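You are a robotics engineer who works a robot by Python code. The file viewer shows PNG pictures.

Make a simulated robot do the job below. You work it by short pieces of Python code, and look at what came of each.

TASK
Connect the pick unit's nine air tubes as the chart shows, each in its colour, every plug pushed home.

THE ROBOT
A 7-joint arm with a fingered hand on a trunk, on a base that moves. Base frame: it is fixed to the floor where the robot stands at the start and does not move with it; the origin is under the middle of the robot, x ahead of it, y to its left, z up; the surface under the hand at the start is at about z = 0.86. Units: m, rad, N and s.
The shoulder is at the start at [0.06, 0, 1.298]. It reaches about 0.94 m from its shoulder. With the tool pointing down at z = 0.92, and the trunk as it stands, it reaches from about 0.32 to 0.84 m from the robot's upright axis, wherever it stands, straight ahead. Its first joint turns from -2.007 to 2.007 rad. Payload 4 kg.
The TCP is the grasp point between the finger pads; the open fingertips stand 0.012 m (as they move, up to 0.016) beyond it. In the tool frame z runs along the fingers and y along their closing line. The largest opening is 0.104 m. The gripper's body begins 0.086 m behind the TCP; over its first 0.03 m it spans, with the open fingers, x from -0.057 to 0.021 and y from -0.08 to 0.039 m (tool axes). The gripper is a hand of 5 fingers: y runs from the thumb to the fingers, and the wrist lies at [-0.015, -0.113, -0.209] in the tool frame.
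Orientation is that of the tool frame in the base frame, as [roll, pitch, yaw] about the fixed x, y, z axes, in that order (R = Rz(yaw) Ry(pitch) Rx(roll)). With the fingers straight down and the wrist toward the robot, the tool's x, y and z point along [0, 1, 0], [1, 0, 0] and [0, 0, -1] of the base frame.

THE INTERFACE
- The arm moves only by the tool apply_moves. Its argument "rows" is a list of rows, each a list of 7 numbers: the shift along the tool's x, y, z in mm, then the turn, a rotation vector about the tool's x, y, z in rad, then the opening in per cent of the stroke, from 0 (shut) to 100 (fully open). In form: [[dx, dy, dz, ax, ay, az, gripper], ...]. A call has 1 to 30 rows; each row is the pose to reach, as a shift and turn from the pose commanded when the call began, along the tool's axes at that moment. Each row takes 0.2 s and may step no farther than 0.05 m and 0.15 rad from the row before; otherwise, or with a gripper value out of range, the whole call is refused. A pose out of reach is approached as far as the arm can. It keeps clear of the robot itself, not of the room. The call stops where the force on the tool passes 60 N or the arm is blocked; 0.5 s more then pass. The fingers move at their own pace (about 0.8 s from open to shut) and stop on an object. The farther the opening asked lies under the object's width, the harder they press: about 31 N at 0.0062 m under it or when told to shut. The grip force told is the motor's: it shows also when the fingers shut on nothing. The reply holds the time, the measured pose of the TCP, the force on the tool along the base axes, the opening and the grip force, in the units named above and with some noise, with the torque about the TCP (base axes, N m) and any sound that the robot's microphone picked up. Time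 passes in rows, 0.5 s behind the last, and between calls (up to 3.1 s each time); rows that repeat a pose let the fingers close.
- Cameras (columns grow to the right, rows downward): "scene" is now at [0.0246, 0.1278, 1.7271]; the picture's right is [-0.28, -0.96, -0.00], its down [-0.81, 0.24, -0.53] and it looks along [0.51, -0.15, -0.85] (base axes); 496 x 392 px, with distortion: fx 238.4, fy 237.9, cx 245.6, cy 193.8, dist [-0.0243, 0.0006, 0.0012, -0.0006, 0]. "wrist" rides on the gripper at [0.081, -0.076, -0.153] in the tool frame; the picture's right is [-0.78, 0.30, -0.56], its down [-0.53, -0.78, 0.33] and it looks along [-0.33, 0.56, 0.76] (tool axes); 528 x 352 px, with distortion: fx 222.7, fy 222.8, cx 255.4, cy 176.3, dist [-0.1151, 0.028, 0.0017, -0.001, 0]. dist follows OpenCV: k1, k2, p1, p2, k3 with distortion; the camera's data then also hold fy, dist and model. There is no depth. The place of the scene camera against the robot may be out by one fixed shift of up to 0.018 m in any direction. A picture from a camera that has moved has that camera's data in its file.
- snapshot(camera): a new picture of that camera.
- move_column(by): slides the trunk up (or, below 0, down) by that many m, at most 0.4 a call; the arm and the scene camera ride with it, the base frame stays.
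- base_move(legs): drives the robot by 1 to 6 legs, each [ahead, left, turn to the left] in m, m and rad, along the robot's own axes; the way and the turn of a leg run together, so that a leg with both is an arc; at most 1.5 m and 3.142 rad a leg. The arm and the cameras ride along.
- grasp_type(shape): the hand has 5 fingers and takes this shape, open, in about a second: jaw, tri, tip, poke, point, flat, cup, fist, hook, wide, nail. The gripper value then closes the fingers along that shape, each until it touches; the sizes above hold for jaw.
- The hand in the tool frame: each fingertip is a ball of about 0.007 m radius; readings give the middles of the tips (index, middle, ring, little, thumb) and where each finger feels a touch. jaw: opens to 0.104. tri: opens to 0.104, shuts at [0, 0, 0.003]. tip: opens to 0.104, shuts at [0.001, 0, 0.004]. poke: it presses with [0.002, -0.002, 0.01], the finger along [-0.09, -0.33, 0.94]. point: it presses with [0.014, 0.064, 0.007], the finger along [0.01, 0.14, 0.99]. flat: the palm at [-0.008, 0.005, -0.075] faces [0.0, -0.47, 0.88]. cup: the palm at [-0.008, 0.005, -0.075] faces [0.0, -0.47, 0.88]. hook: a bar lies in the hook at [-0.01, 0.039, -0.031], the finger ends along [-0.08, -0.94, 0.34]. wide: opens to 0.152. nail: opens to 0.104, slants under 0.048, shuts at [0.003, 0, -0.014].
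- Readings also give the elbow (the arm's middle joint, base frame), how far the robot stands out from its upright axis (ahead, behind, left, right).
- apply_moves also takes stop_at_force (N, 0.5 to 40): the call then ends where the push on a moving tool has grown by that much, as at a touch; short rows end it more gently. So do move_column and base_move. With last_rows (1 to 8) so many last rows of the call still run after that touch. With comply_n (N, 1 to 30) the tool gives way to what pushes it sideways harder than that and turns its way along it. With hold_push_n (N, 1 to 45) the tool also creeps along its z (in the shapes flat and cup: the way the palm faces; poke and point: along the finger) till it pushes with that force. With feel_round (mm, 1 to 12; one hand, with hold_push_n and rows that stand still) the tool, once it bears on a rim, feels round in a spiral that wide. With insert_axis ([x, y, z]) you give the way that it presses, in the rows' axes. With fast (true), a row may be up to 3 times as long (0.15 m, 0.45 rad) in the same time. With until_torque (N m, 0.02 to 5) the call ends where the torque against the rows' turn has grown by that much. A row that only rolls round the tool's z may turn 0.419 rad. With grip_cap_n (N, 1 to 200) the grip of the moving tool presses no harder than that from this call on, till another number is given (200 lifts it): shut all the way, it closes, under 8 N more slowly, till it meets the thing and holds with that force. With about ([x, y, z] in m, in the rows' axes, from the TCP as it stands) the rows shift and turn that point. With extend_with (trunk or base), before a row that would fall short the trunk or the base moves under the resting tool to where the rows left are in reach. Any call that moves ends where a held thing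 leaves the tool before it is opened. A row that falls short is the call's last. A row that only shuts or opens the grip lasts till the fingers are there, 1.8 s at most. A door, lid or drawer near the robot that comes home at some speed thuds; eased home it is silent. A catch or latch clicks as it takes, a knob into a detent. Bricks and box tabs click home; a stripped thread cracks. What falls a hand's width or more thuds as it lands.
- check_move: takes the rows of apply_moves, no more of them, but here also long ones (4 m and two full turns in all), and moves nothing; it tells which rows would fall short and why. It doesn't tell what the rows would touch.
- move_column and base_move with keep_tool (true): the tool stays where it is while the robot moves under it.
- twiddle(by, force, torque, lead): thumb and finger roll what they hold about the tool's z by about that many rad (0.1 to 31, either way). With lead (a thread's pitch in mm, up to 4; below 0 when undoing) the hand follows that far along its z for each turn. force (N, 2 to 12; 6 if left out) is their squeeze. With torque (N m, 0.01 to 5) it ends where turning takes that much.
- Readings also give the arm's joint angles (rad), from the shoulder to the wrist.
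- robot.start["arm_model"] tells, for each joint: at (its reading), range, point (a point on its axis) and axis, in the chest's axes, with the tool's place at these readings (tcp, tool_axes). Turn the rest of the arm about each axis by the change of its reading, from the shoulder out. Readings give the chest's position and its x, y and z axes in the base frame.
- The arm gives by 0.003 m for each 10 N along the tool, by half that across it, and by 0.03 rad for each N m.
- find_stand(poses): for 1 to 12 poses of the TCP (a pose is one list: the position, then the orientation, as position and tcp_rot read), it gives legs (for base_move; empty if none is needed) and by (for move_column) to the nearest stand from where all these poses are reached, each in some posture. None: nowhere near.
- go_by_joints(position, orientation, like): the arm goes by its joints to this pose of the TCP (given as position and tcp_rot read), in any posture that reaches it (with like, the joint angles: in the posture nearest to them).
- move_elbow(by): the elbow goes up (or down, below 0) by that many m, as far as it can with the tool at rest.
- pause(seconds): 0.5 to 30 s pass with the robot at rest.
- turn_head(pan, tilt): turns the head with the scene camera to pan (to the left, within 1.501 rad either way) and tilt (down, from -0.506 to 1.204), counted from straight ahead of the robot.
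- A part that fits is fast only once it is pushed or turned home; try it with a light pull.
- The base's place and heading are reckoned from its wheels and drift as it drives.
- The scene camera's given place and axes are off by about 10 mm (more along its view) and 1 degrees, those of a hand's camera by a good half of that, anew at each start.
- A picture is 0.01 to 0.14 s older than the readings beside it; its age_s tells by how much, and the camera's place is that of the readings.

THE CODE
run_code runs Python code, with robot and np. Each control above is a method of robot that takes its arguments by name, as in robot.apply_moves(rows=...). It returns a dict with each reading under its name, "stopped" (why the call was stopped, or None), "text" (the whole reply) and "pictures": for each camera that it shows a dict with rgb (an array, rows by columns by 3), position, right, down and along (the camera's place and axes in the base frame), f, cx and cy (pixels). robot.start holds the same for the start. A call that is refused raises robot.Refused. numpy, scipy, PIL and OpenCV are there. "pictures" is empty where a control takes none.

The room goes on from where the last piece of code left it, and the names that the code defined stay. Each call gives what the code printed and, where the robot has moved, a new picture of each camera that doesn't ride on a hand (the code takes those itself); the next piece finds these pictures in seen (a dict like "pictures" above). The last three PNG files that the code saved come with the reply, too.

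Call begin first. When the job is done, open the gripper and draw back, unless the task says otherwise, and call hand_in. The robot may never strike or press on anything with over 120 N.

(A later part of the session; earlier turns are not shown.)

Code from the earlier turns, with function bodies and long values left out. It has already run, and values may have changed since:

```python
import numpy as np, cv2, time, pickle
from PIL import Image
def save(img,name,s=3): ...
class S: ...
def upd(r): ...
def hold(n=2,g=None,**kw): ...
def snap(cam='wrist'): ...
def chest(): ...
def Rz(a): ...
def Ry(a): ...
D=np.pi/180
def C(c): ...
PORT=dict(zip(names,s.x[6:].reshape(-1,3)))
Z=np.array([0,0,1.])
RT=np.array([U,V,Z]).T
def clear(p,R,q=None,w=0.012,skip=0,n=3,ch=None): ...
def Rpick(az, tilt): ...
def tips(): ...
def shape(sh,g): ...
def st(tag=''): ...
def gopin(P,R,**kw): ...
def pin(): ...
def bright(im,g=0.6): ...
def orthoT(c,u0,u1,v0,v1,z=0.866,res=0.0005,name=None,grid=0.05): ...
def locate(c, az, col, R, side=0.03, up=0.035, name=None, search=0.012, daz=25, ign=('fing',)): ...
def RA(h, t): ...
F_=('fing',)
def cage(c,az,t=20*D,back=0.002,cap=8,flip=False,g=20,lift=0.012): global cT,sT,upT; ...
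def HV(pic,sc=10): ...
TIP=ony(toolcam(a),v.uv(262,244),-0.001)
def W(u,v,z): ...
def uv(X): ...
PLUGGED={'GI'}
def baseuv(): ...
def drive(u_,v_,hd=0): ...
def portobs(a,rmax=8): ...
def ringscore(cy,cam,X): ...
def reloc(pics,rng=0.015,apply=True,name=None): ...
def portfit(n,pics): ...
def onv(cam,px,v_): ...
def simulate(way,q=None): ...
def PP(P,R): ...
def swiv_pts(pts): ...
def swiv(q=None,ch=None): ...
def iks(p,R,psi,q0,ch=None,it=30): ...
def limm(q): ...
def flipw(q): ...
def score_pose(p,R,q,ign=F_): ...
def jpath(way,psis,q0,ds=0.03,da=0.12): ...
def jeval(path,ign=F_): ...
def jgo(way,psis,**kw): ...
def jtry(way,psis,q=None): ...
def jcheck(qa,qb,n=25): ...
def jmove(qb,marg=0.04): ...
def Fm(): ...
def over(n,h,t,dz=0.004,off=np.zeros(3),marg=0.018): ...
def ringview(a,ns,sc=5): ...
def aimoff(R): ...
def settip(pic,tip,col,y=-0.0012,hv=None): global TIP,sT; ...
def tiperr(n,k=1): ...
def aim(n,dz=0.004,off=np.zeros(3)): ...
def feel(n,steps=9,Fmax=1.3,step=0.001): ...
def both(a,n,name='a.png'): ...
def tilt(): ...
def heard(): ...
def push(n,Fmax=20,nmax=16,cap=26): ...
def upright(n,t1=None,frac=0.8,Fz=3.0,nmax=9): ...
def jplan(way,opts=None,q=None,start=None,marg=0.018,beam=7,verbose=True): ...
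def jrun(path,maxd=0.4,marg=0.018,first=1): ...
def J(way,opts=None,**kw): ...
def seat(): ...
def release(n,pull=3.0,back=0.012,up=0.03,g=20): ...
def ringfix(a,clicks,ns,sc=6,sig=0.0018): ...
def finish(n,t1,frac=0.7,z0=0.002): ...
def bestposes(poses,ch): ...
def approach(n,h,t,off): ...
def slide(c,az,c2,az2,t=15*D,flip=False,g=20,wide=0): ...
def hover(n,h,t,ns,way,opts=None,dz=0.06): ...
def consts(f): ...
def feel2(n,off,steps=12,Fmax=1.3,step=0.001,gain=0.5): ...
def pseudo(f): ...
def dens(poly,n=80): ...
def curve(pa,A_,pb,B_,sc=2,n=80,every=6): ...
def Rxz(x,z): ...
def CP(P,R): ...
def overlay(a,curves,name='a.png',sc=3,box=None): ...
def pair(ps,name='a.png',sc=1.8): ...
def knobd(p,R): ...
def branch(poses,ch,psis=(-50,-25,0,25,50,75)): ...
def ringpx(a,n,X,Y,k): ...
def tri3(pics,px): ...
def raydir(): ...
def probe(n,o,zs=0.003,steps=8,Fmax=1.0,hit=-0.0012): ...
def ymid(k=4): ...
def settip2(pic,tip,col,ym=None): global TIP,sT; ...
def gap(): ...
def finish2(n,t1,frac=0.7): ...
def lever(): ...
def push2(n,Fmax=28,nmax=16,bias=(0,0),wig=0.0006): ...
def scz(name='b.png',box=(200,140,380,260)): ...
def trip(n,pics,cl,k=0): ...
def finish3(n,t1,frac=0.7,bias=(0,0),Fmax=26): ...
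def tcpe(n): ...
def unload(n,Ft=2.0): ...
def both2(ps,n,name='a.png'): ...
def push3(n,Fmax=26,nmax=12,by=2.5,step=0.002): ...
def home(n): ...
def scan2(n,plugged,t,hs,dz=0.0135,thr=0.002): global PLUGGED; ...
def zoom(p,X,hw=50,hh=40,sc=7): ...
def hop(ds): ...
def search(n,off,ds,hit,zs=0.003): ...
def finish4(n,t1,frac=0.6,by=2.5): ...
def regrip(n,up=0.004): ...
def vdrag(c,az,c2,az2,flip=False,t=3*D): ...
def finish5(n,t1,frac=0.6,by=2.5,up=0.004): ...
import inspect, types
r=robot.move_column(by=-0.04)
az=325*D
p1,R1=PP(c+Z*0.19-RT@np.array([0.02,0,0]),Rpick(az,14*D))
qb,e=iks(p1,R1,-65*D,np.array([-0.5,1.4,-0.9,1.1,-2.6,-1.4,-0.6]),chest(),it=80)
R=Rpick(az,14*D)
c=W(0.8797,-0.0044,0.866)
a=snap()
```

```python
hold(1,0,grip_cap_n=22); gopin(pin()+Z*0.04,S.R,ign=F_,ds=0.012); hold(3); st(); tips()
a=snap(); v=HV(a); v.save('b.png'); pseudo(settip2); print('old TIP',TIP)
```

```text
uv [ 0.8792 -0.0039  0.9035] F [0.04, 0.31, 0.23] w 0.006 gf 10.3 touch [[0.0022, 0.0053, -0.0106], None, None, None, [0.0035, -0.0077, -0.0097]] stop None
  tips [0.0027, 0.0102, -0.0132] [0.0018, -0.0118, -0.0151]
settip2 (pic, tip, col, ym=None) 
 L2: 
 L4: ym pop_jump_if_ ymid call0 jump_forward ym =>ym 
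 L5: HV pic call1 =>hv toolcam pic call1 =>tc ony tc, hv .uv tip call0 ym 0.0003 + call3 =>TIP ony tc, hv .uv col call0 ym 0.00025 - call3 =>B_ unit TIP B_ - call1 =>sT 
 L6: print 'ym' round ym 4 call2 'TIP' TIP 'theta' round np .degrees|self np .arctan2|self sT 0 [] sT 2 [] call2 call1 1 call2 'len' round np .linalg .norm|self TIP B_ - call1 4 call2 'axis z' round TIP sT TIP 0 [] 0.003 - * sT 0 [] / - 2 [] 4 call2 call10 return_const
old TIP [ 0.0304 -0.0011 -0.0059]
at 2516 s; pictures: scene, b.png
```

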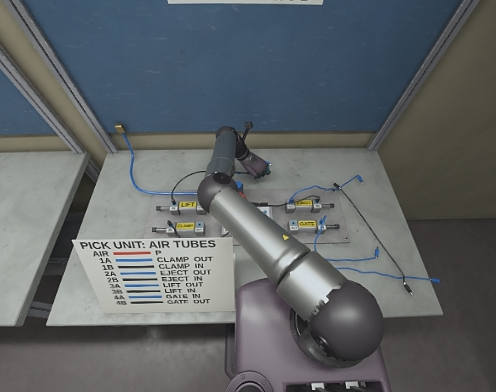

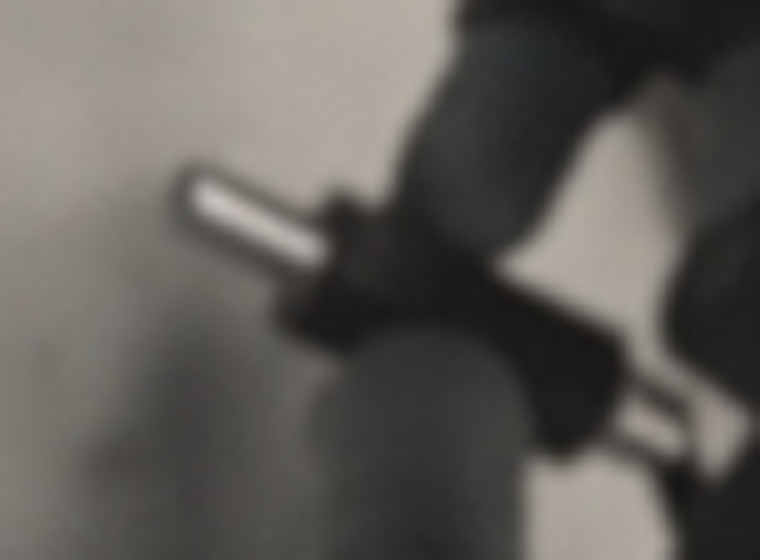

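```python
settip2(a,(180,192),(690,445))
way=[PP(W(0.865,0.03,1.0),Rpick(325*D,14*D)),PP(W(0.82,0.08,1.12),Rpick(315*D,8*D)),PP(W(0.78,0.10,1.17),Rpick(270*D,-10*D)),PP(W(0.76,0.10,1.18),RA(40*D,25*D)),PP(W(0.75,0.09,1.18),RA(22*D,50*D))]
for p,R in way: print(np.linalg.norm(p-(PORT['LI']+Z*0.04)).round(3))
path=jplan(way,[(-65,),(-65,-55),(-60,-45,-35),(-45,-30,-15),(-25,-10,0,10)])
pseudo(RA)
```

```text
ym -0.001 TIP [ 0.0231 -0.0008 -0.0056] theta 78.3 len 0.0456 axis z -0.0098
0.341
0.314
0.314
0.319
0.33
Traceback (most recent call last):
  File "code247", line 4, in <module>
    path=jplan(way,[(-65,),(-65,-55),(-60,-45,-35),(-45,-30,-15),(-25,-10,0,10)])
Unsafe: no way to waypoint 2: [(-60, 'lim', np.float64(-0.11), np.float64(0.0)), (-45, 'lim', np.float64(-0.01), np.float64(0.0)), (-35, 'lim', np.float64(0.03), np.float64(0.0)), (-60, 'lim', np.float64(-0.11), np.float64(0.0)), (-45, 'lim', np.float64(-0.02), np.float64(0.0)), (-35, 'lim', np.float64(0.02), np.float64(0.0))]
at 2517 s; pictures: scene
```

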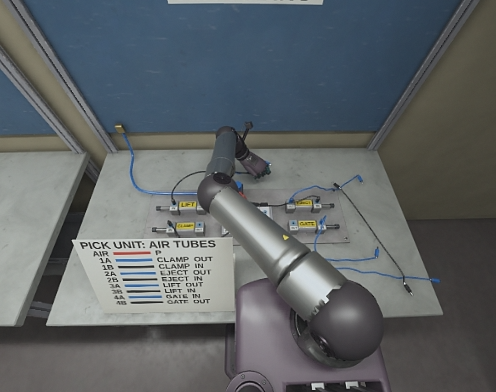

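```python
def Rg(az,b,h=0): 
    return RT@Rz(h*D)@Ry(-b*D)@Rz(-h*D)@RT.T@Rpick(az*D,0)
print((RT.T@Rg(270,30))[:,2], (RT.T@RA(22*D,50*D))[:,2],(RT.T@Rg(202,50,22))[:,2])
way=[PP(W(0.865,0.03,1.0),Rpick(325*D,16*D)),PP(W(0.84,0.08,1.11),Rg(315,22,-10)),PP(W(0.83,0.11,1.16),Rg(270,28,10)),PP(W(0.81,0.11,1.18),Rg(230,35,18)),PP(W(0.79,0.10,1.19),RA(22*D,50*D))]
for p,R in way: print(np.linalg.norm(p-(PORT['LI']+Z*0.04)).round(3))
path=jplan(way,[(-65,),(-70,-60),(-60,-45,-35),(-45,-30,-15),(-25,-10,0,10)])
```

```text
[ 0.5   -0.    -0.866] [ 0.7103  0.287  -0.6428] [ 0.7103  0.287  -0.6428]
0.341
0.317
0.316
0.325
0.336
plan psi [-69. -65. -70. -60. -45. -25.] clr (0.032, 'self', '', 0) lim 0.28 q1 [-0.65  0.66 -0.75  1.88 -1.39 -1.23 -0.2 ]
at 2517 s; pictures: none, as the robot has not moved
```

```python
J(way[:2],[(-65,),(-70,)]); hold(2); st()
a0=snap()
J(way[2:],[(-60,),(-45,),(-25,-10,0)]); hold(3); st(); print(S.q, swiv()/D)
a=snap(); pair([a0,a])
```

```text
plan psi [-69. -65. -70.] clr (0.032, 'self', '', 0) lim 0.28 q1 [-0.99  1.36 -1.29  1.08 -2.4  -1.52 -0.69]
 uv [0.8436 0.0809 1.0937] F [0.09, -0.01, -0.33] w 0.0062 gf 9.5 touch [[0.0017, 0.0058, -0.0095], None, None, None, [0.0036, -0.0068, -0.0105]] stop None
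plan psi [-68. -60. -45. -25.] clr (0.0894, 'self', '', 0) lim 0.38 q1 [-0.65  0.66 -0.75  1.88 -1.4  -1.23 -0.2 ]
 uv [0.8015 0.1054 1.1829] F [-0.18, -0.26, -0.13] w 0.0061 gf 9.9 touch [[0.0015, 0.0044, -0.0099], None, None, None, [0.0005, -0.0066, -0.0096]] stop None
[-0.654  0.665 -0.747  1.883 -1.389 -1.227 -0.197] -24.987076610749416
at 2529 s; pictures: scene, a.png
```

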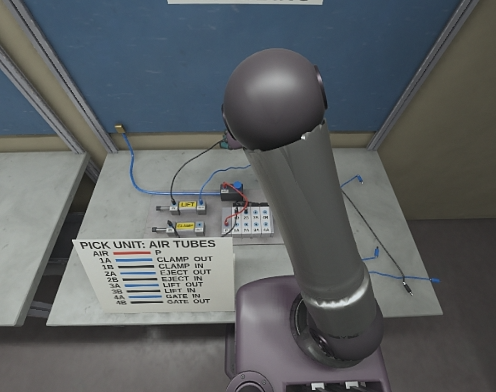

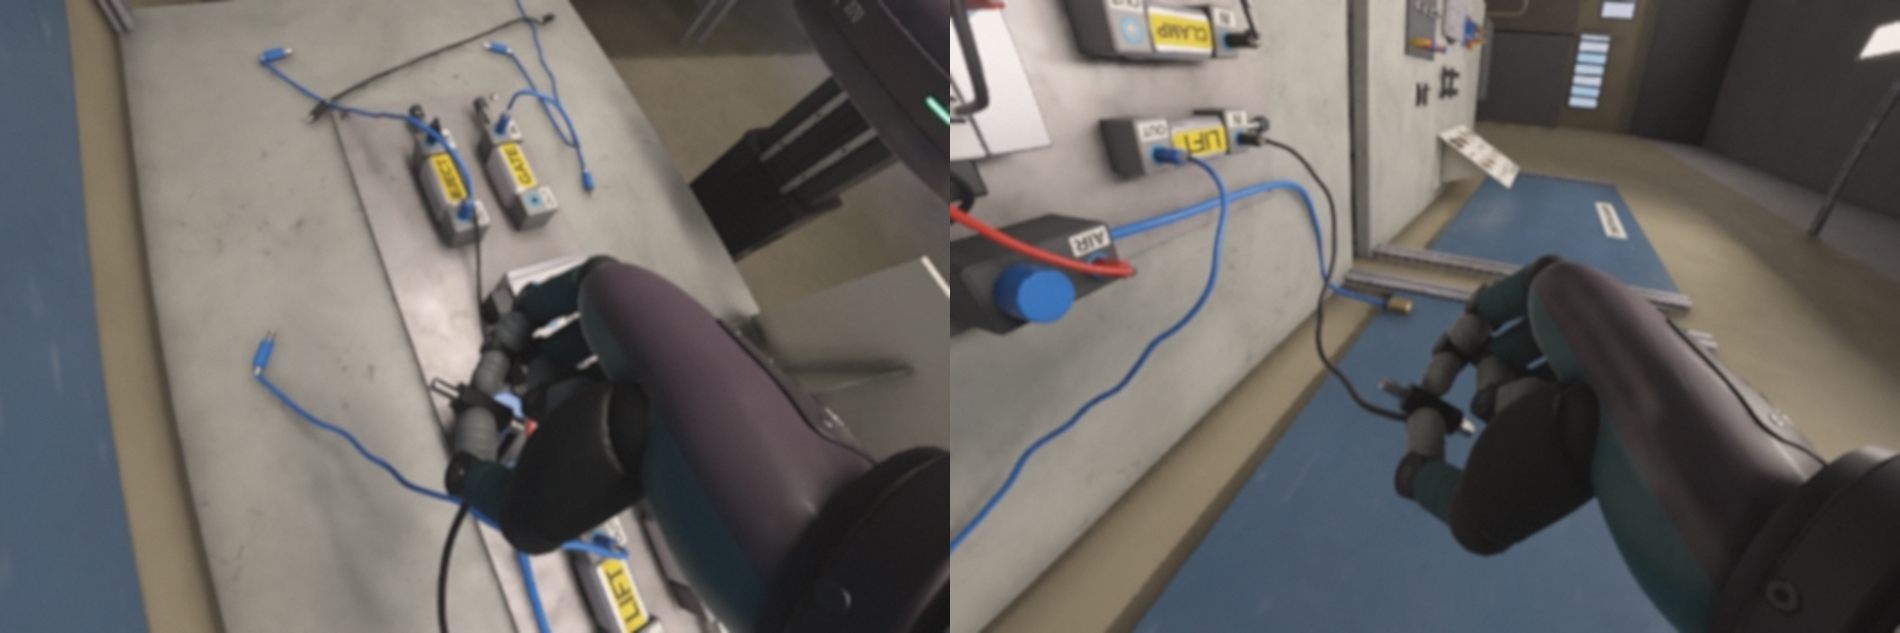

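```python
pseudo(drive)
drive(0.14,-0.095); print(baseuv(), uv(S.p))
J([PP(W(0.79,0.10,1.15),RA(22*D,50*D))],[(-25,-10,0)])
r=robot.move_column(by=0.04); upd(r)
drive(0.06,-0.10); print(baseuv(), uv(S.p), chest()[0]); hold(2); st()
a=snap(); save(a['rgb'],'a.png',2)
```

```text
drive (u_, v_, hd=0) 
 L4: 
 L5: S .r 'robot x, y, heading' [] =>o build_list0 =>legs TH hd + o 2 [] - =>dth, o 2 [] =>th 
 L6: abs dth call1 0.02 bool(>) pop_jump_if_ legs .append|self 0 0 float dth call1 build_list3 call1 th, dth += =>th 
 L7: Rz th call1 .T W u_, v_ 0 call3 o 0 [] o 1 [] 0 build_list3 - @ =>d, legs .append|self float d 0 [] call1 float d 1 [] call1 0 build_list3 call1 
 L8: upd robot .base_move|self legs ('legs',) call1 call1 =>r print 'base' baseuv call0 r 'stopped' [] call3 return_const
base (array([ 0.1364, -0.0932]), np.float64(-0.010897590558721998)) None
(array([ 0.1364, -0.0932]), np.float64(-0.010897590558721998)) [0.7034 0.0933 1.1822]
plan psi [-25. -25.] clr (0.1543, 'self', '', 3) lim 0.79 q1 [-0.46  0.9  -0.57  1.51 -1.39 -1.17 -0.1 ]
base (array([ 0.0647, -0.1002]), np.float64(-0.007897590558721995)) None
(array([ 0.0647, -0.1002]), np.float64(-0.007897590558721995)) [0.7292 0.0982 1.1823] [ 0.0868 -0.0831  1.3272]
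 uv [0.7302 0.0994 1.1838] F [-0.03, 0.05, -0.07] w 0.0059 gf 10.0 touch [[0.0035, 0.0051, -0.01], None, None, None, [0.0055, -0.0072, -0.0082]] stop None
at 2537 s; pictures: scene, a.png
```

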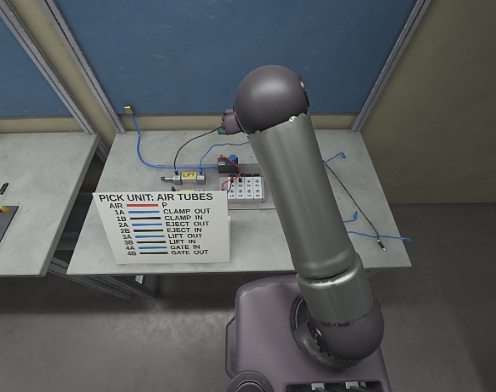

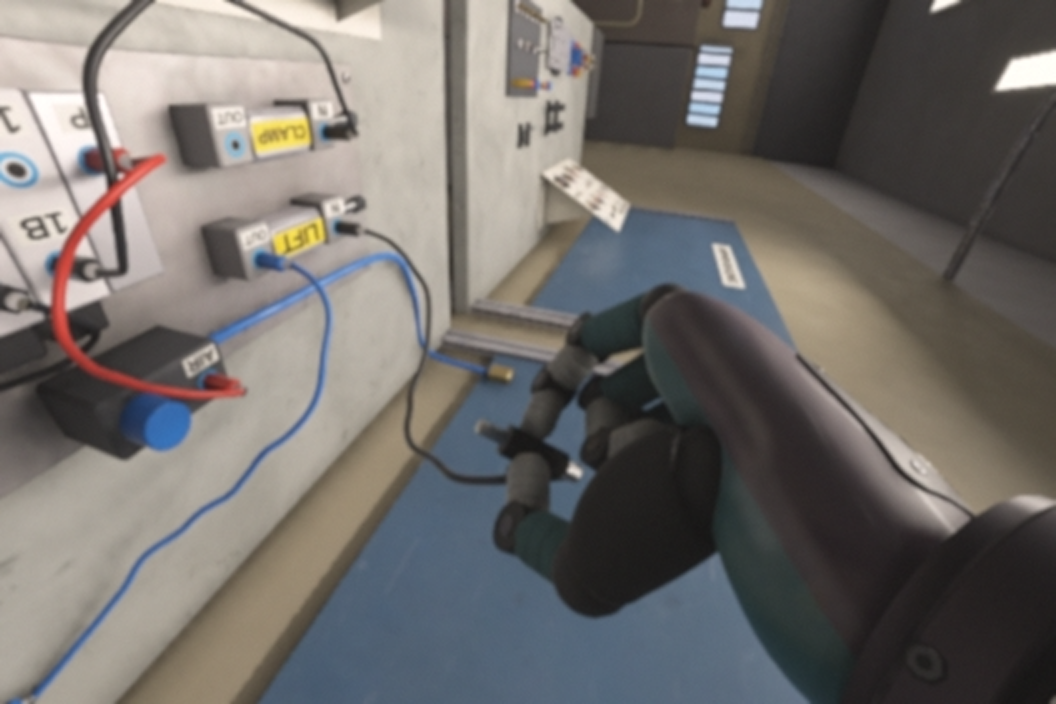

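```python
J([PP(W(0.70,0.04,1.14),RA(22*D,48*D))],[(-10,0,10)]); hold(3); v0=snap()
J([PP(W(0.68,0.005,1.07),RA(22*D,54*D))],[(0,10,20)]); hold(4); v1=snap(); st()
reloc([v0,v1],name='b.png'); pair([v0,v1])
pseudo(ringview); pseudo(trip)
```

```text
plan psi [-25. -10.] clr (0.1468, 'chart', 'h10', 2) lim 0.87 q1 [-0.13  0.89 -0.22  1.56 -1.59 -1.05 -0.23]
plan psi [-11.   0.] clr (0.1384, 'chart', 'h10', 1) lim 0.97 q1 [ 0.11  1.03  0.    1.62 -1.54 -1.   -0.6 ]
 uv [0.6932 0.0097 1.0624] F [-0.2, 0.11, -0.36] w 0.0055 gf 9.8 touch [[0.002, 0.0049, -0.0106], None, None, None, [0.0021, -0.0071, -0.0091]] stop None
reloc mm,mm,deg [-0.2196  0.9702  0.1479] score 44.2 [['1A', '2A', '3A', '3B', 'CO'], ['1A', '2A', '3A', '3B', '4A', '4B']]
<string>:12: RuntimeWarning: invalid value encountered in cast
ringview (a, ns, sc=5) 
 L20: 
 L21: np .hstack|self ns get_iter n build_list0 get_iter for_iter =>n bright View a PORT n [] 28 28 sc call5 .ring|self PORT n [] 0.009 call2 .dot|self PORT n [] 1 ('r',) call2 .im 0.75 call2 list_append jump_backwar end_for =>n call1 return_value 
 LNone: 
 L21: =>n reraise
trip (n, pics, cl, k=0) 
 L2: 
 L3: tri3 pics zip pics, cl call2 get_iter p o build_list0 get_iter for_iter unpack_seque =>p, o ringpx p, n build_list2 o list_extend k list_append call6 call0 list_append jump_backwar end_for =>o =>p call2 unpack_seque =>X, r print n 'off' X PORT n [] - RT @ 1000 * .round|self 1 call1 r call4 X PORT n [] - return_value 
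 LNone: 
 L3: =>o =>p reraise
at 2543 s; pictures: scene, b.png, a.png
```

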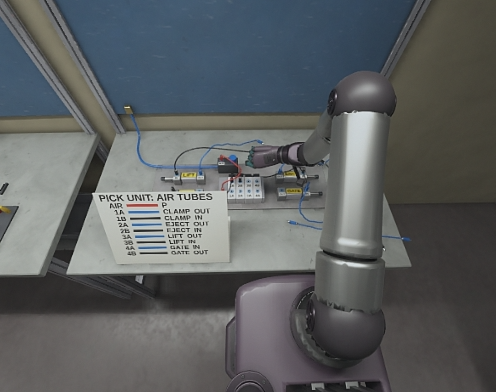

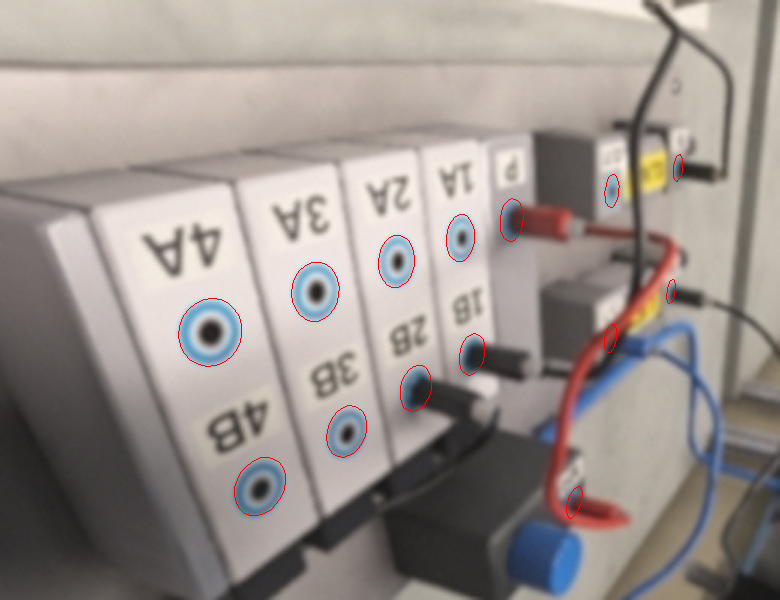

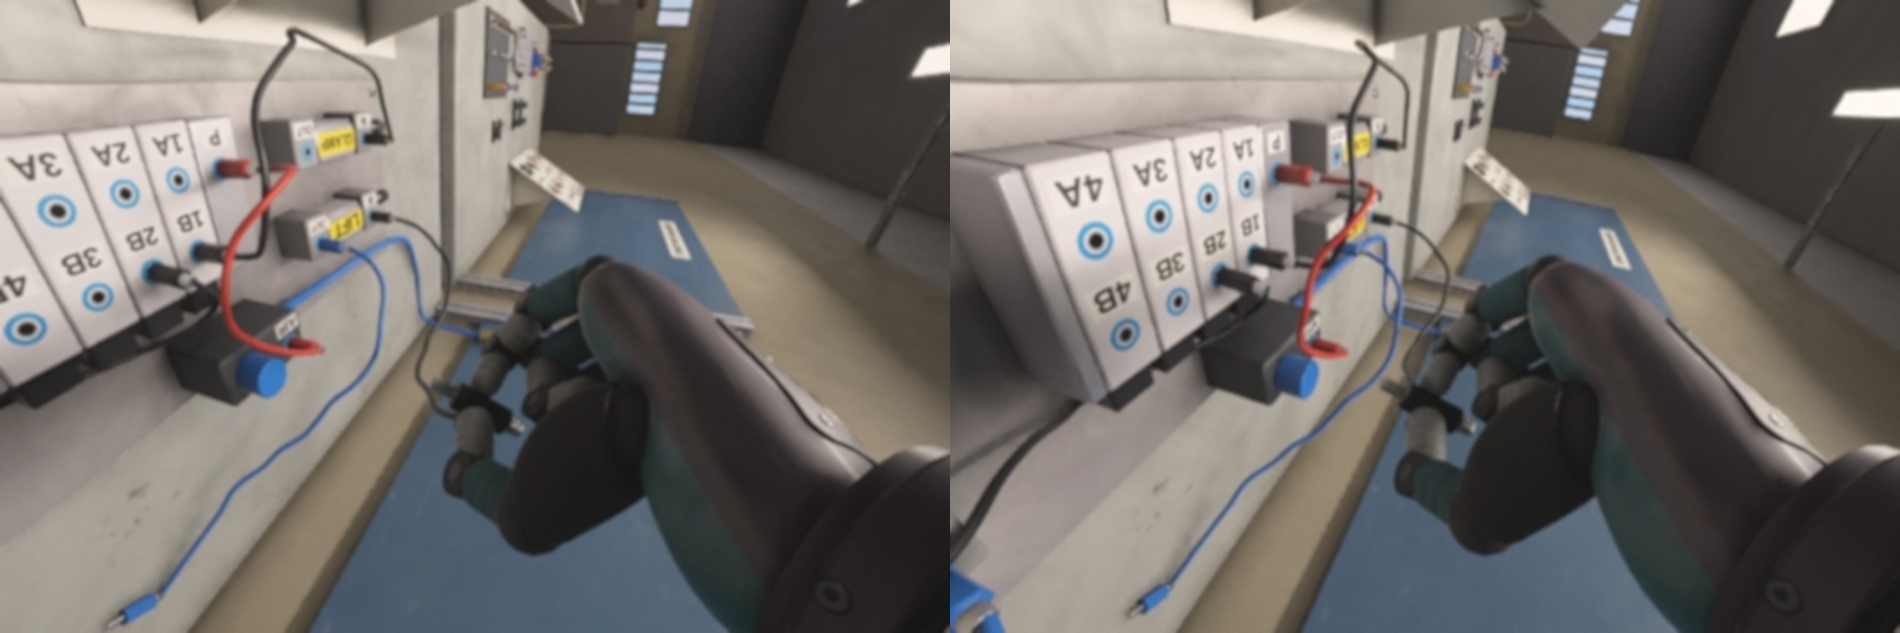

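```python
n='3B'
scan2(n,PLUGGED,70,[15,20,22,25,30])
a=hover(n,22,72,[n],[],[(0,10,20)],dz=0.07)
Image.fromarray(np.hstack([ringview(p,[n],6) for p in (v0,v1,a)])).save('c.png'); HV(a).save('b.png')
```

```text
plan psi [-0.  0.] clr (0.0612, 'gate', 'h58', 2) lim 0.79 q1 [ 0.09  1.36  0.    1.51 -1.24 -1.22 -1.12]
 uv [0.6932 0.0326 0.9836] F [-0.01, -0.02, -0.09] w 0.0055 gf 10.9 touch [[0.0022, 0.0051, -0.0095], None, None, None, [0.0023, -0.007, -0.0087]] stop None
[(0.034, 'plug2B', 'h2'), (0.0408, 'gate', 'h58'), (0.0506, 'plug1B', 'h3')] 0
at 2547 s; pictures: scene, a.png, c.png, b.png
```

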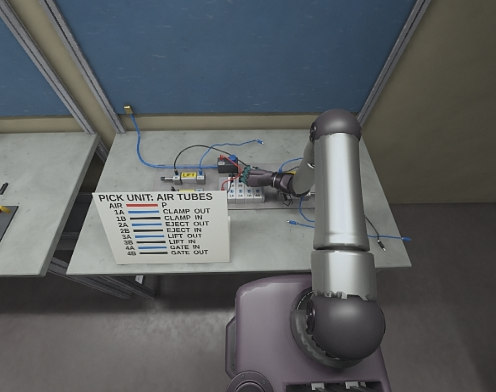

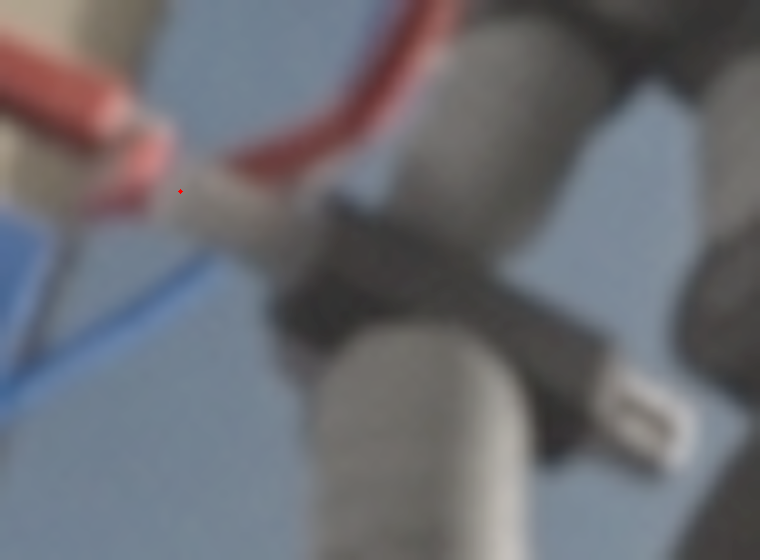

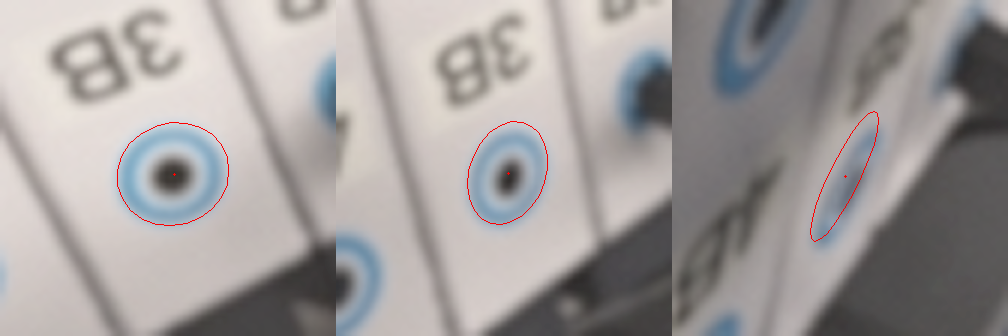

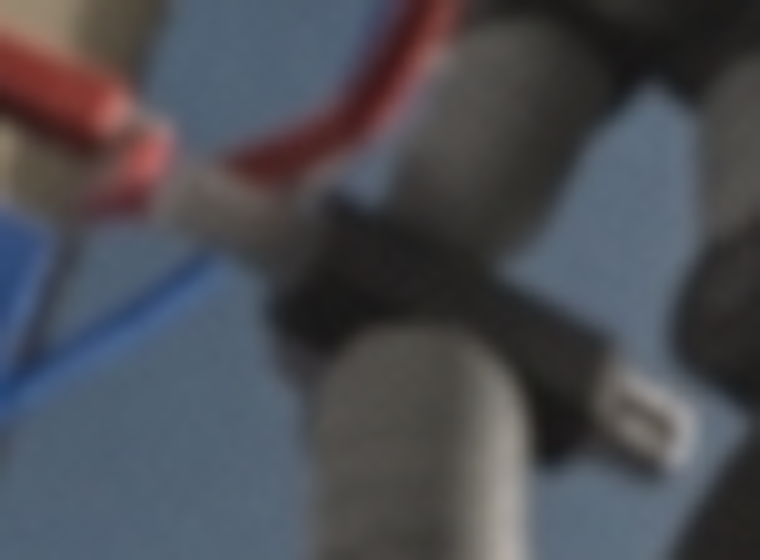

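```python
o3=trip(n,[v0,v1,a],[(173,175),(171,177),(178,181)])
Image.fromarray(np.hstack([bright(HV(p).im) for p in (v0,v1)])).save('b.png'); save(a['rgb'],'a.png',2)
print(scan2(n,PLUGGED,70,[15,20,22,25,30])); pseudo(raydir); pseudo(scan2)
```

```text
3B off [-0.3 -0.9  0.9] [array([-0.2,  0.2]), array([ 0.3, -0.3]), array([-0.2,  0.1])]
15:4plug2B 20:6plug2B 22:7plug2B 25:8plate 30:7plate
raydir () 
 L3: 
 L4: S .R TIP CAMP - @ =>d unit d build_list0 (1, 1, 0) list_extend * call1 return_value
scan2 (n, plugged, t, hs, dz=0.0135, thr=0.002) 
 L2: 
 L4: PLUGGED =>old set plugged call1 =>PLUGGED build_list0 =>out 
 L5: hs get_iter for_iter =>h 
 L6: clear inspose n, h t, dz call4 'n' 12 build_map1 call1 =>b, b get_iter x build_list0 get_iter for_iter =>x, x 2 [] ('h0', 'h1', 'h2', 'h3', 'h4', 'h11', 'h12', 'h13', 'h14') contains_op pop_jump_if_ x 1 [] ('manif', 'gate', 'eject', 'clamp') contains_op pop_jump_if_ jump_backwar x list_append jump_backwar end_for =>x 0 [] =>b 
 L7: b 0 [] thr bool(>) pop_jump_if_ jump_backwar out .append|self '%d:%d%s' h, b 0 [] 1000 * b 1 [] None 6 binary_slice build_tuple3 % call1 jump_backwar 
 L5: end_for 
 L8: old =>PLUGGED ' ' .join|self out call1 return_value 
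 LNone: 
 L6: =>x reraise
at 2547 s; pictures: b.png, a.png
```

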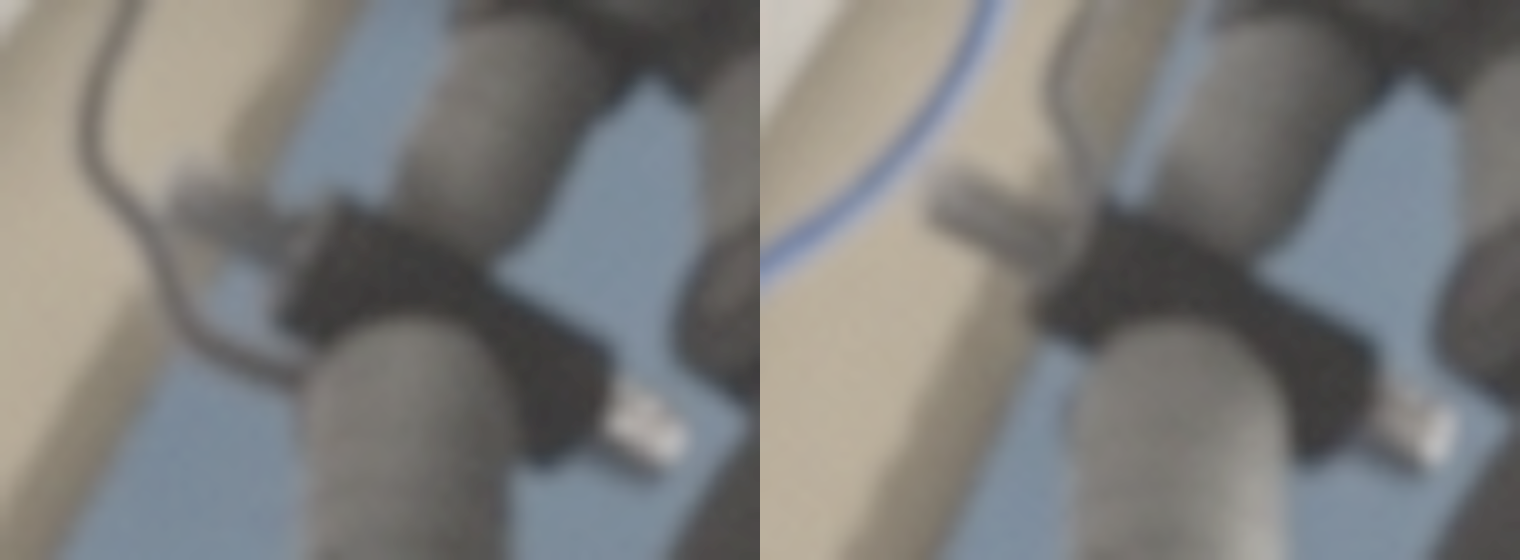

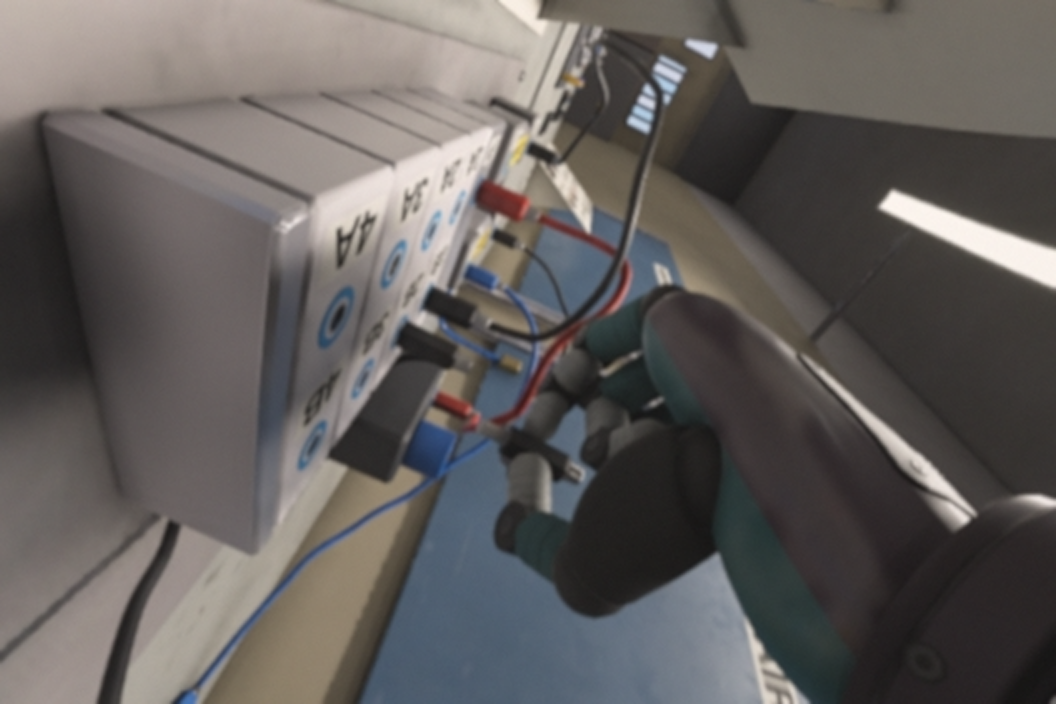

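```python
settip2(v1,(168,188),(688,445))
off=o3*[1,1,0]+raydir()*(-0.0012)
a=approach(n,23,72,off)
ok,a=probe(n,off,zs=0.005,steps=10,hit=o3[2]-0.002); print(ok, tiperr(n)[0]@RT*1000, Fm(), gap()); both(a,n)
```

```text
ym -0.0014 TIP [ 0.0242 -0.0011 -0.006 ] theta 78.1 len 0.0461 axis z -0.0104
[(0.0068, 'plug2B', 'h2'), (0.0186, 'plate', 'h58'), (0.0216, 'manif', 'h3')]
aim err [0.3 0.7 0.2] F0 [ 0.48 -0.17 -0.25]
  feel cmd 4.0 [-0.4  0.   4.1] F [ 0.1 -0.  -0.1] gf 11.0 w 0.006
  feel cmd 3.0 [-0.5  0.2  3.5] F [ 0.3 -0.1 -0.1] gf 10.9 w 0.006
  feel cmd 2.0 [-0.1 -0.9  2.4] F [-0.   0.1 -0.2] gf 11.1 w 0.006
  feel cmd 1.0 [ 1.1 -0.3  1.6] F [ 0.1 -0.5  2. ] gf 13.3 w 0.0053
False [ 0.0179 -2.0684  1.6164] [ 0.09 -0.46  1.98] 0.020385779357189167
at 2558 s; pictures: scene, b.png, a.png
```

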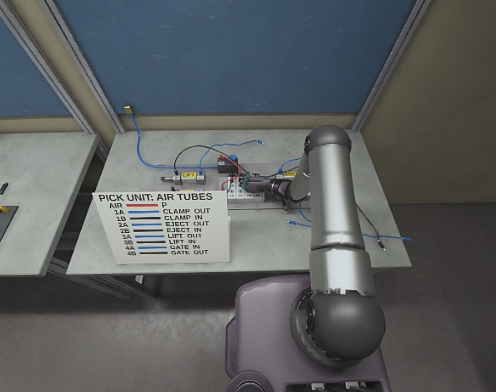

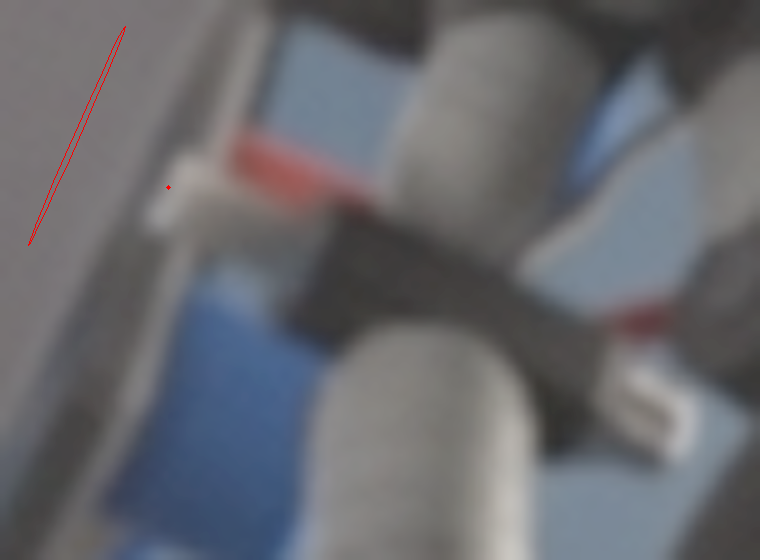

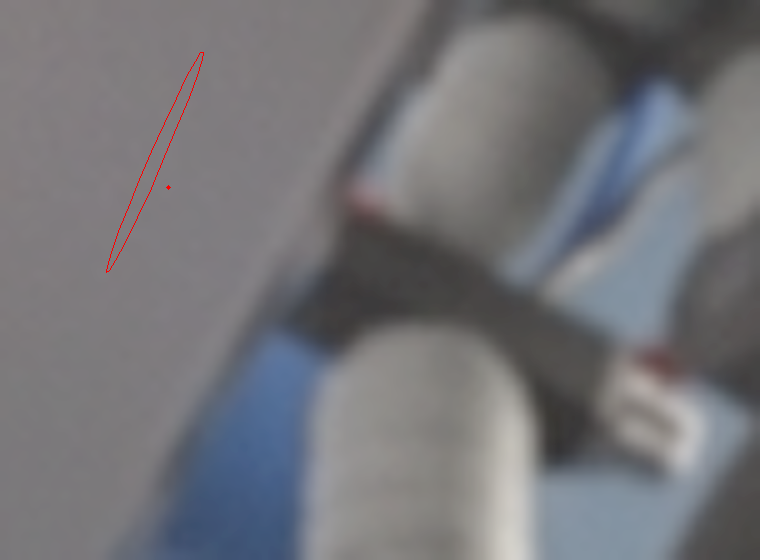

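```python
pseudo(search); pseudo(hop); pseudo(feel2); pseudo(aim)
search(n,off,(0.0,0.0015,-0.0015),o3[2]-0.002)
print(tiperr(n)[0]@RT*1000, Fm(), gap())
```

```text
search (n, off, ds, hit, zs=0.003) 
 L2: 
 L3: ds get_iter for_iter =>d 
 L4: rel Z 0.004 * call1 hold 1 call1 off raydir call0 d * + =>o print 'try' d call2 probe n, o zs max 0 hit 0.002 + call2 + 9 hit ('zs', 'steps', 'hit') call5 unpack_seque =>ok, a 
 L5: ok pop_jump_if_ jump_backwar jump_forward 
 L3: end_for 
 L6: ok a o build_tuple3 return_value
hop (ds) 
 L5: 
 L6: ds get_iter d build_list0 get_iter for_iter =>d list S .R .T RT np .array|self d call1 @ @ 1000 * call1 0 0 0 S .g build_list4 + list_append jump_backwar end_for =>rows =>d 
 L7: upd robot .apply_moves|self rows ('rows',) call1 call1 return_value 
 LNone: 
 L6: =>d reraise
feel2 (n, off, steps=12, Fmax=1.3, step=0.001, gain=0.5) 
 L3: 
 L4: np .array|self off 0 [] off 1 [] 0.0 build_list3 call1 =>o 
 L5: tiperr n call1 unpack_seque =>e, a 
 L6: range steps call1 get_iter for_iter =>k 
 L7: e, o - unary_negati build_list0 (1, 1, 0) list_extend * gain * =>lat np .clip|self lat -0.0007 0.0007 call3 =>lat 
 L8: rel lat Z step * - 4 ('hold_rows',) call2 S .cmd step -= =>cmd 
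 L9: Fm call0 =>F tiperr n call1 unpack_seque =>e, a 
 L10: print '  feel cmd %.1f' S .cmd 1000 * % RT .T e, o - @ 1000 * .round|self 1 call1 'F' np .round|self F 1 call2 'gf' S .r 'grip_force' [] 'w' S .r 'gripper_width' [] call8 
 L11: F 2 [] Fmax bool(>) pop_jump_if_ S .r 'stopped' [] pop_jump_if_ jump_backwar 
 L12: a return_value 
 L6: end_for 
 L12: a return_value
aim (n, dz=0.004, off=array([0., 0., 0.])) 
 L8: 
 L9: off aimoff S .R call1 + Z dz * + =>tg tiperr n call1 unpack_seque =>e, a rel tg, e - 2 ('hold_rows',) call2 tiperr n call1 unpack_seque =>e, a rel tg, e - 0.5 * 3 ('hold_rows',) call2 Fm call0 S =>F0 tiperr n call1 unpack_seque S =>e =>a print 'aim err' S .e tg - RT @ 1000 * .round|self 1 call1 'F0' S .F0 call4 dz S =>cmd a return_value
try 0.0
aim err [-0.2 -0.1  0.8] F0 [ 0.    0.21 -0.19]
  feel cmd 2.9 [0.8 0.5 3.8] F [-0.2  0.2  0.1] gf 10.8 w 0.0053
  feel cmd 1.9 [1.  0.4 2.7] F [-0.   0.2 -0.4] gf 11.4 w 0.0053
  feel cmd 0.9 [-0.5  0.6  1.7] F [-0.1 -0.1  0. ] gf 10.9 w 0.0053
  feel cmd -0.1 [-0.6  0.2  1.3] F [-0.1  0.4  1.6] gf 19.4 w 0.0052
try 0.0015
aim err [ 1.  -1.2 -0.7] F0 [-0.16  0.11  0.  ]
  feel cmd 2.9 [-0.8  0.2  3.1] F [ 0.3  0.3 -0.4] gf 11.0 w 0.0052
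  feel cmd 1.9 [-0.   1.2  3.1] F [-0.  -0.2 -0.2] gf 10.7 w 0.0052
  feel cmd 0.9 [ 0.  -0.4  2.4] F [0.  0.2 1.6] gf 10.6 w 0.0054
try -0.0015
aim err [ 0.4 -0.6  0.1] F0 [-0.03  0.06 -0.08]
  feel cmd 2.9 [0.1 0.2 2.5] F [-0.1 -0.2  0. ] gf 11.0 w 0.005
  feel cmd 1.9 [0.8 0.3 1.7] F [0.2 0.4 1.3] gf 11.4 w 0.0051
[-1.2373 -2.6658  1.7421] [0.25 0.44 1.31] 0.02050902240478565
at 2577 s; pictures: scene
```

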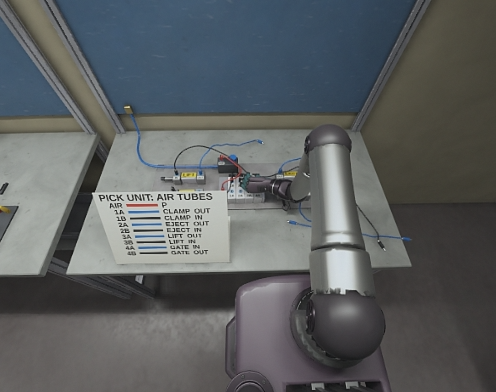

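```python
ok,a,o=search(n,off,(-0.003,0.003,-0.0045),o3[2]-0.0015)
print(ok,tiperr(n)[0]@RT*1000, Fm(), gap(), S.r.get('touch'))
both(a,n)
```

```text
try -0.003
aim err [ 0.8 -1.  -0.1] F0 [ 0.16  0.12 -0.16]
  feel cmd 3.4 [-1.   1.4  3.1] F [-0.2 -0.  -0. ] gf 11.0 w 0.0051
  feel cmd 2.4 [-0.9 -0.3  1.9] F [-0.2  0.2  0.1] gf 11.1 w 0.0051
  feel cmd 1.4 [-0.1 -1.5  0.9] F [ 0.  -0.2 -0.2] gf 10.8 w 0.0051
  feel cmd 0.4 [-0.1 -0.8  0.5] F [ 0.8 -0.4  0.2] gf 11.4 w 0.0058
  feel cmd -0.6 [-0.2 -0.4 -0.3] F [ 0.8 -0.4  0.4] gf 11.1 w 0.0058
  feel cmd -1.6 [ 0.5 -0.  -1.8] F [ 0.6 -0.3  2.1] gf 24.0 w 0.0058
True [-2.5831 -4.0726 -1.8258] [ 0.61 -0.27  2.14] 0.021072731194603136 [[0.0006, 0.0044, -0.0087], None, None, None, [0.0016, -0.0076, -0.0091]]
at 2587 s; pictures: scene, a.png
```

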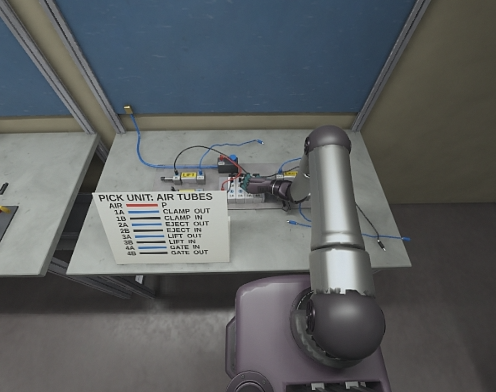

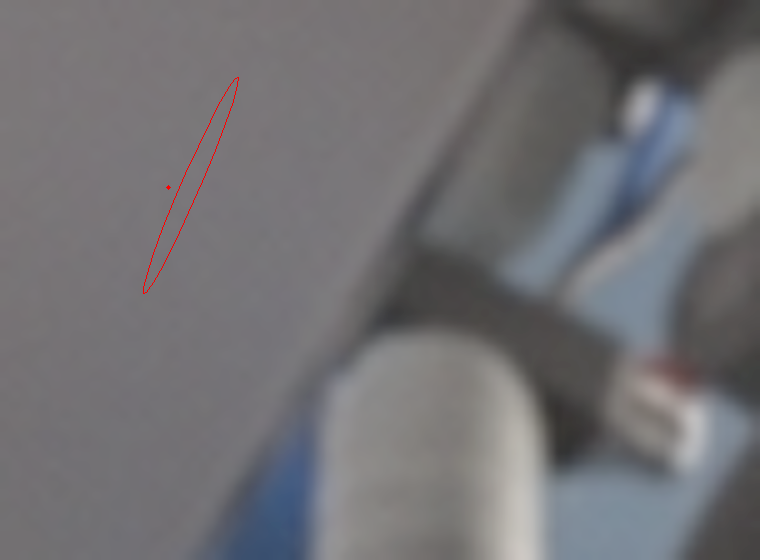

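```python
ok=finish5(n,69); print(ok, tcpe(n), Fm(), gap())
a=snap(); both(a,n); save(a['rgb'],'b.png',2)
```

```text
upright by [-1.5 -0.4  0. ] tilt 72.0
  up [-3.6 -4.  -1. ] F [ 1.3 -0.4  0.9] gf 4.8 w 0.0057 t 70.4
  up [-4.6 -4.8 -2.4] F [ 1.2 -0.2  2.4] gf 10.1 w 0.0056 t 68.6
  push [ 8.5  2.7 15.8] F [ 1.1 -0.1  5.2] Fy -0.5 thumb x 0.0024 idx 0.0031 []
  push [ 8.5  2.8 15.6] F [-0.1 -1.1  7. ] Fy -0.9 thumb x 0.0024 idx 0.0031 []
  push [ 8.7  2.5 15.3] F [-0.9  0.6 11.1] Fy 0.9 thumb x 0.0017 idx 0.0031 []
  push [ 9.1  1.1 15.7] F [-1.5  1.6 14.2] Fy 2.0 thumb x 0.0011 idx 0.0031 []
  push [ 9.7  1.  13.7] F [-2.9  1.8 17.4] Fy 2.8 thumb x 0.0011 idx 0.0033 []
  push [ 8.6  0.8 14.1] F [-2.   3.  18.5] Fy 3.6 thumb x 0.0005 idx 0.0033 []
  clr [(0.008, 'manif', 'h3'), (0.0108, 'plug2B', 'h2')]
NO SNAP
False [ 8.6  0.8 14.1] [-2.58  2.56 18.54] 0.02035706265648362
at 2595 s; pictures: scene, a.png, b.png
```

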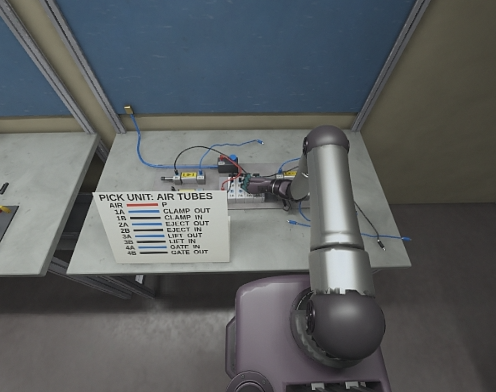

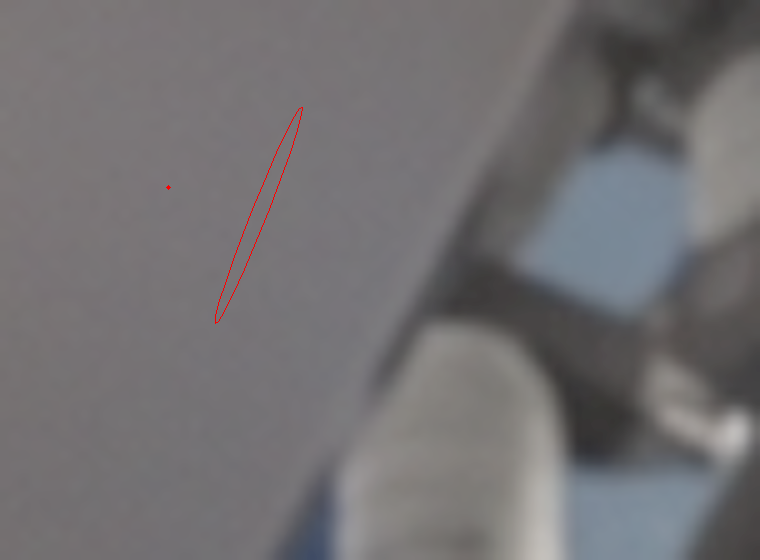

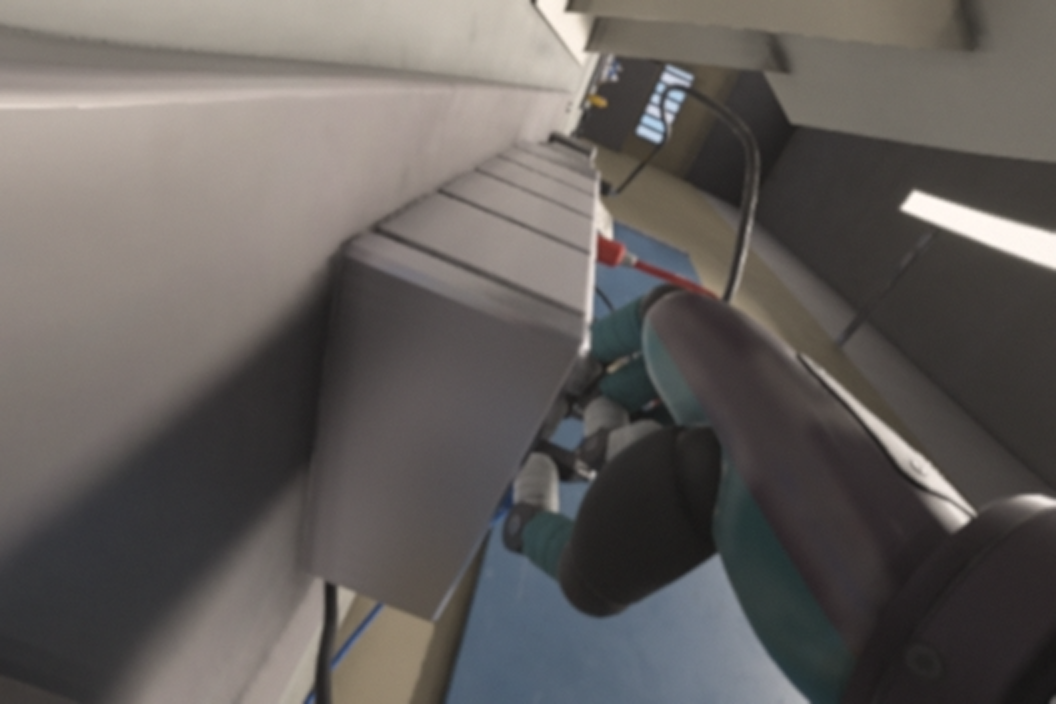

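```python
unload(n,2.0); print(tcpe(n),Fm())
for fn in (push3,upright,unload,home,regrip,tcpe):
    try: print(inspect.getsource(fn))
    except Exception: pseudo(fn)
```

```text
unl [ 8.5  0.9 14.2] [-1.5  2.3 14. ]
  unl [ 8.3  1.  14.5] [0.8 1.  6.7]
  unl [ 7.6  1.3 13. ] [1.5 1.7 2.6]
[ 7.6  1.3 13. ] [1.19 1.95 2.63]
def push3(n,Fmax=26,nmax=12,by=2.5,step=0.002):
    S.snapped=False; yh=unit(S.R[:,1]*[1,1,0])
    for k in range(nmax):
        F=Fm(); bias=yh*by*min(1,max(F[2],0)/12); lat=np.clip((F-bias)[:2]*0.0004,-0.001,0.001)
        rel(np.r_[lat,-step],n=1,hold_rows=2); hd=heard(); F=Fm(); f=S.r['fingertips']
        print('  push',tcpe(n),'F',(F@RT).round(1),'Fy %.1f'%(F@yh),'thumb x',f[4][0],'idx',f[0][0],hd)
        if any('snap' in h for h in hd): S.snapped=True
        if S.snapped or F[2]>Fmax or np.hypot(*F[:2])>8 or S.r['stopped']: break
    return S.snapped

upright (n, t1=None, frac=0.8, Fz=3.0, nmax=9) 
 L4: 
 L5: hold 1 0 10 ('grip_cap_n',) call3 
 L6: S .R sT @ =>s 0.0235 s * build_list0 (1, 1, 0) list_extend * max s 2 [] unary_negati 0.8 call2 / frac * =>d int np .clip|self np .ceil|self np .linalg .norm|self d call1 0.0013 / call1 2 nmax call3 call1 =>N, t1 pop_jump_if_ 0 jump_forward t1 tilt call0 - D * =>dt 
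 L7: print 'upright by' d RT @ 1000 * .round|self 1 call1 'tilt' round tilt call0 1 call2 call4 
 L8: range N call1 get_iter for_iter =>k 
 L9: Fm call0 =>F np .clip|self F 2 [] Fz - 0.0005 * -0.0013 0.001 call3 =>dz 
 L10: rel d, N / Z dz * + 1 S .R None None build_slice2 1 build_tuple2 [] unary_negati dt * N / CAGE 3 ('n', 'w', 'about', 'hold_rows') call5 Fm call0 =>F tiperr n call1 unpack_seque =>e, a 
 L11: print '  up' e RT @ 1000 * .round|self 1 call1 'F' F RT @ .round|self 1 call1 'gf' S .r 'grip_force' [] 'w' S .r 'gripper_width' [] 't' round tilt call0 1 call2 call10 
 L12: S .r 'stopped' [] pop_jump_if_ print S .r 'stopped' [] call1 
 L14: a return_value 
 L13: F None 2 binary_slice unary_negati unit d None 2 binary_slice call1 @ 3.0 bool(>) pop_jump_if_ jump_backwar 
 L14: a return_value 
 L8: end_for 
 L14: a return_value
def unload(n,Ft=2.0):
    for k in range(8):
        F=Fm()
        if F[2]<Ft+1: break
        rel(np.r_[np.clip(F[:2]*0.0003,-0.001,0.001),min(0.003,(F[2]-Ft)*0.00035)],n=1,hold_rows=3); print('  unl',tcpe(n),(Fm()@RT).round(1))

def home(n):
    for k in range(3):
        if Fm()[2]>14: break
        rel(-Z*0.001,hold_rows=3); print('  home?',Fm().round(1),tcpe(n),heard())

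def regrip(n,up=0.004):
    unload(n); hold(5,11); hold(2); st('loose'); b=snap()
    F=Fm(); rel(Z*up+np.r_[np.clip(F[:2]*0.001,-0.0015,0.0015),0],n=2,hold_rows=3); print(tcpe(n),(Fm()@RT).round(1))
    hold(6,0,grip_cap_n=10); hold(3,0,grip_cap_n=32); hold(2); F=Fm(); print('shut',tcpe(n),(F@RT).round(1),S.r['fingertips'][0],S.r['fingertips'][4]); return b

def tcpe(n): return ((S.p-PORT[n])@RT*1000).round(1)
at 2598 s; pictures: scene
```

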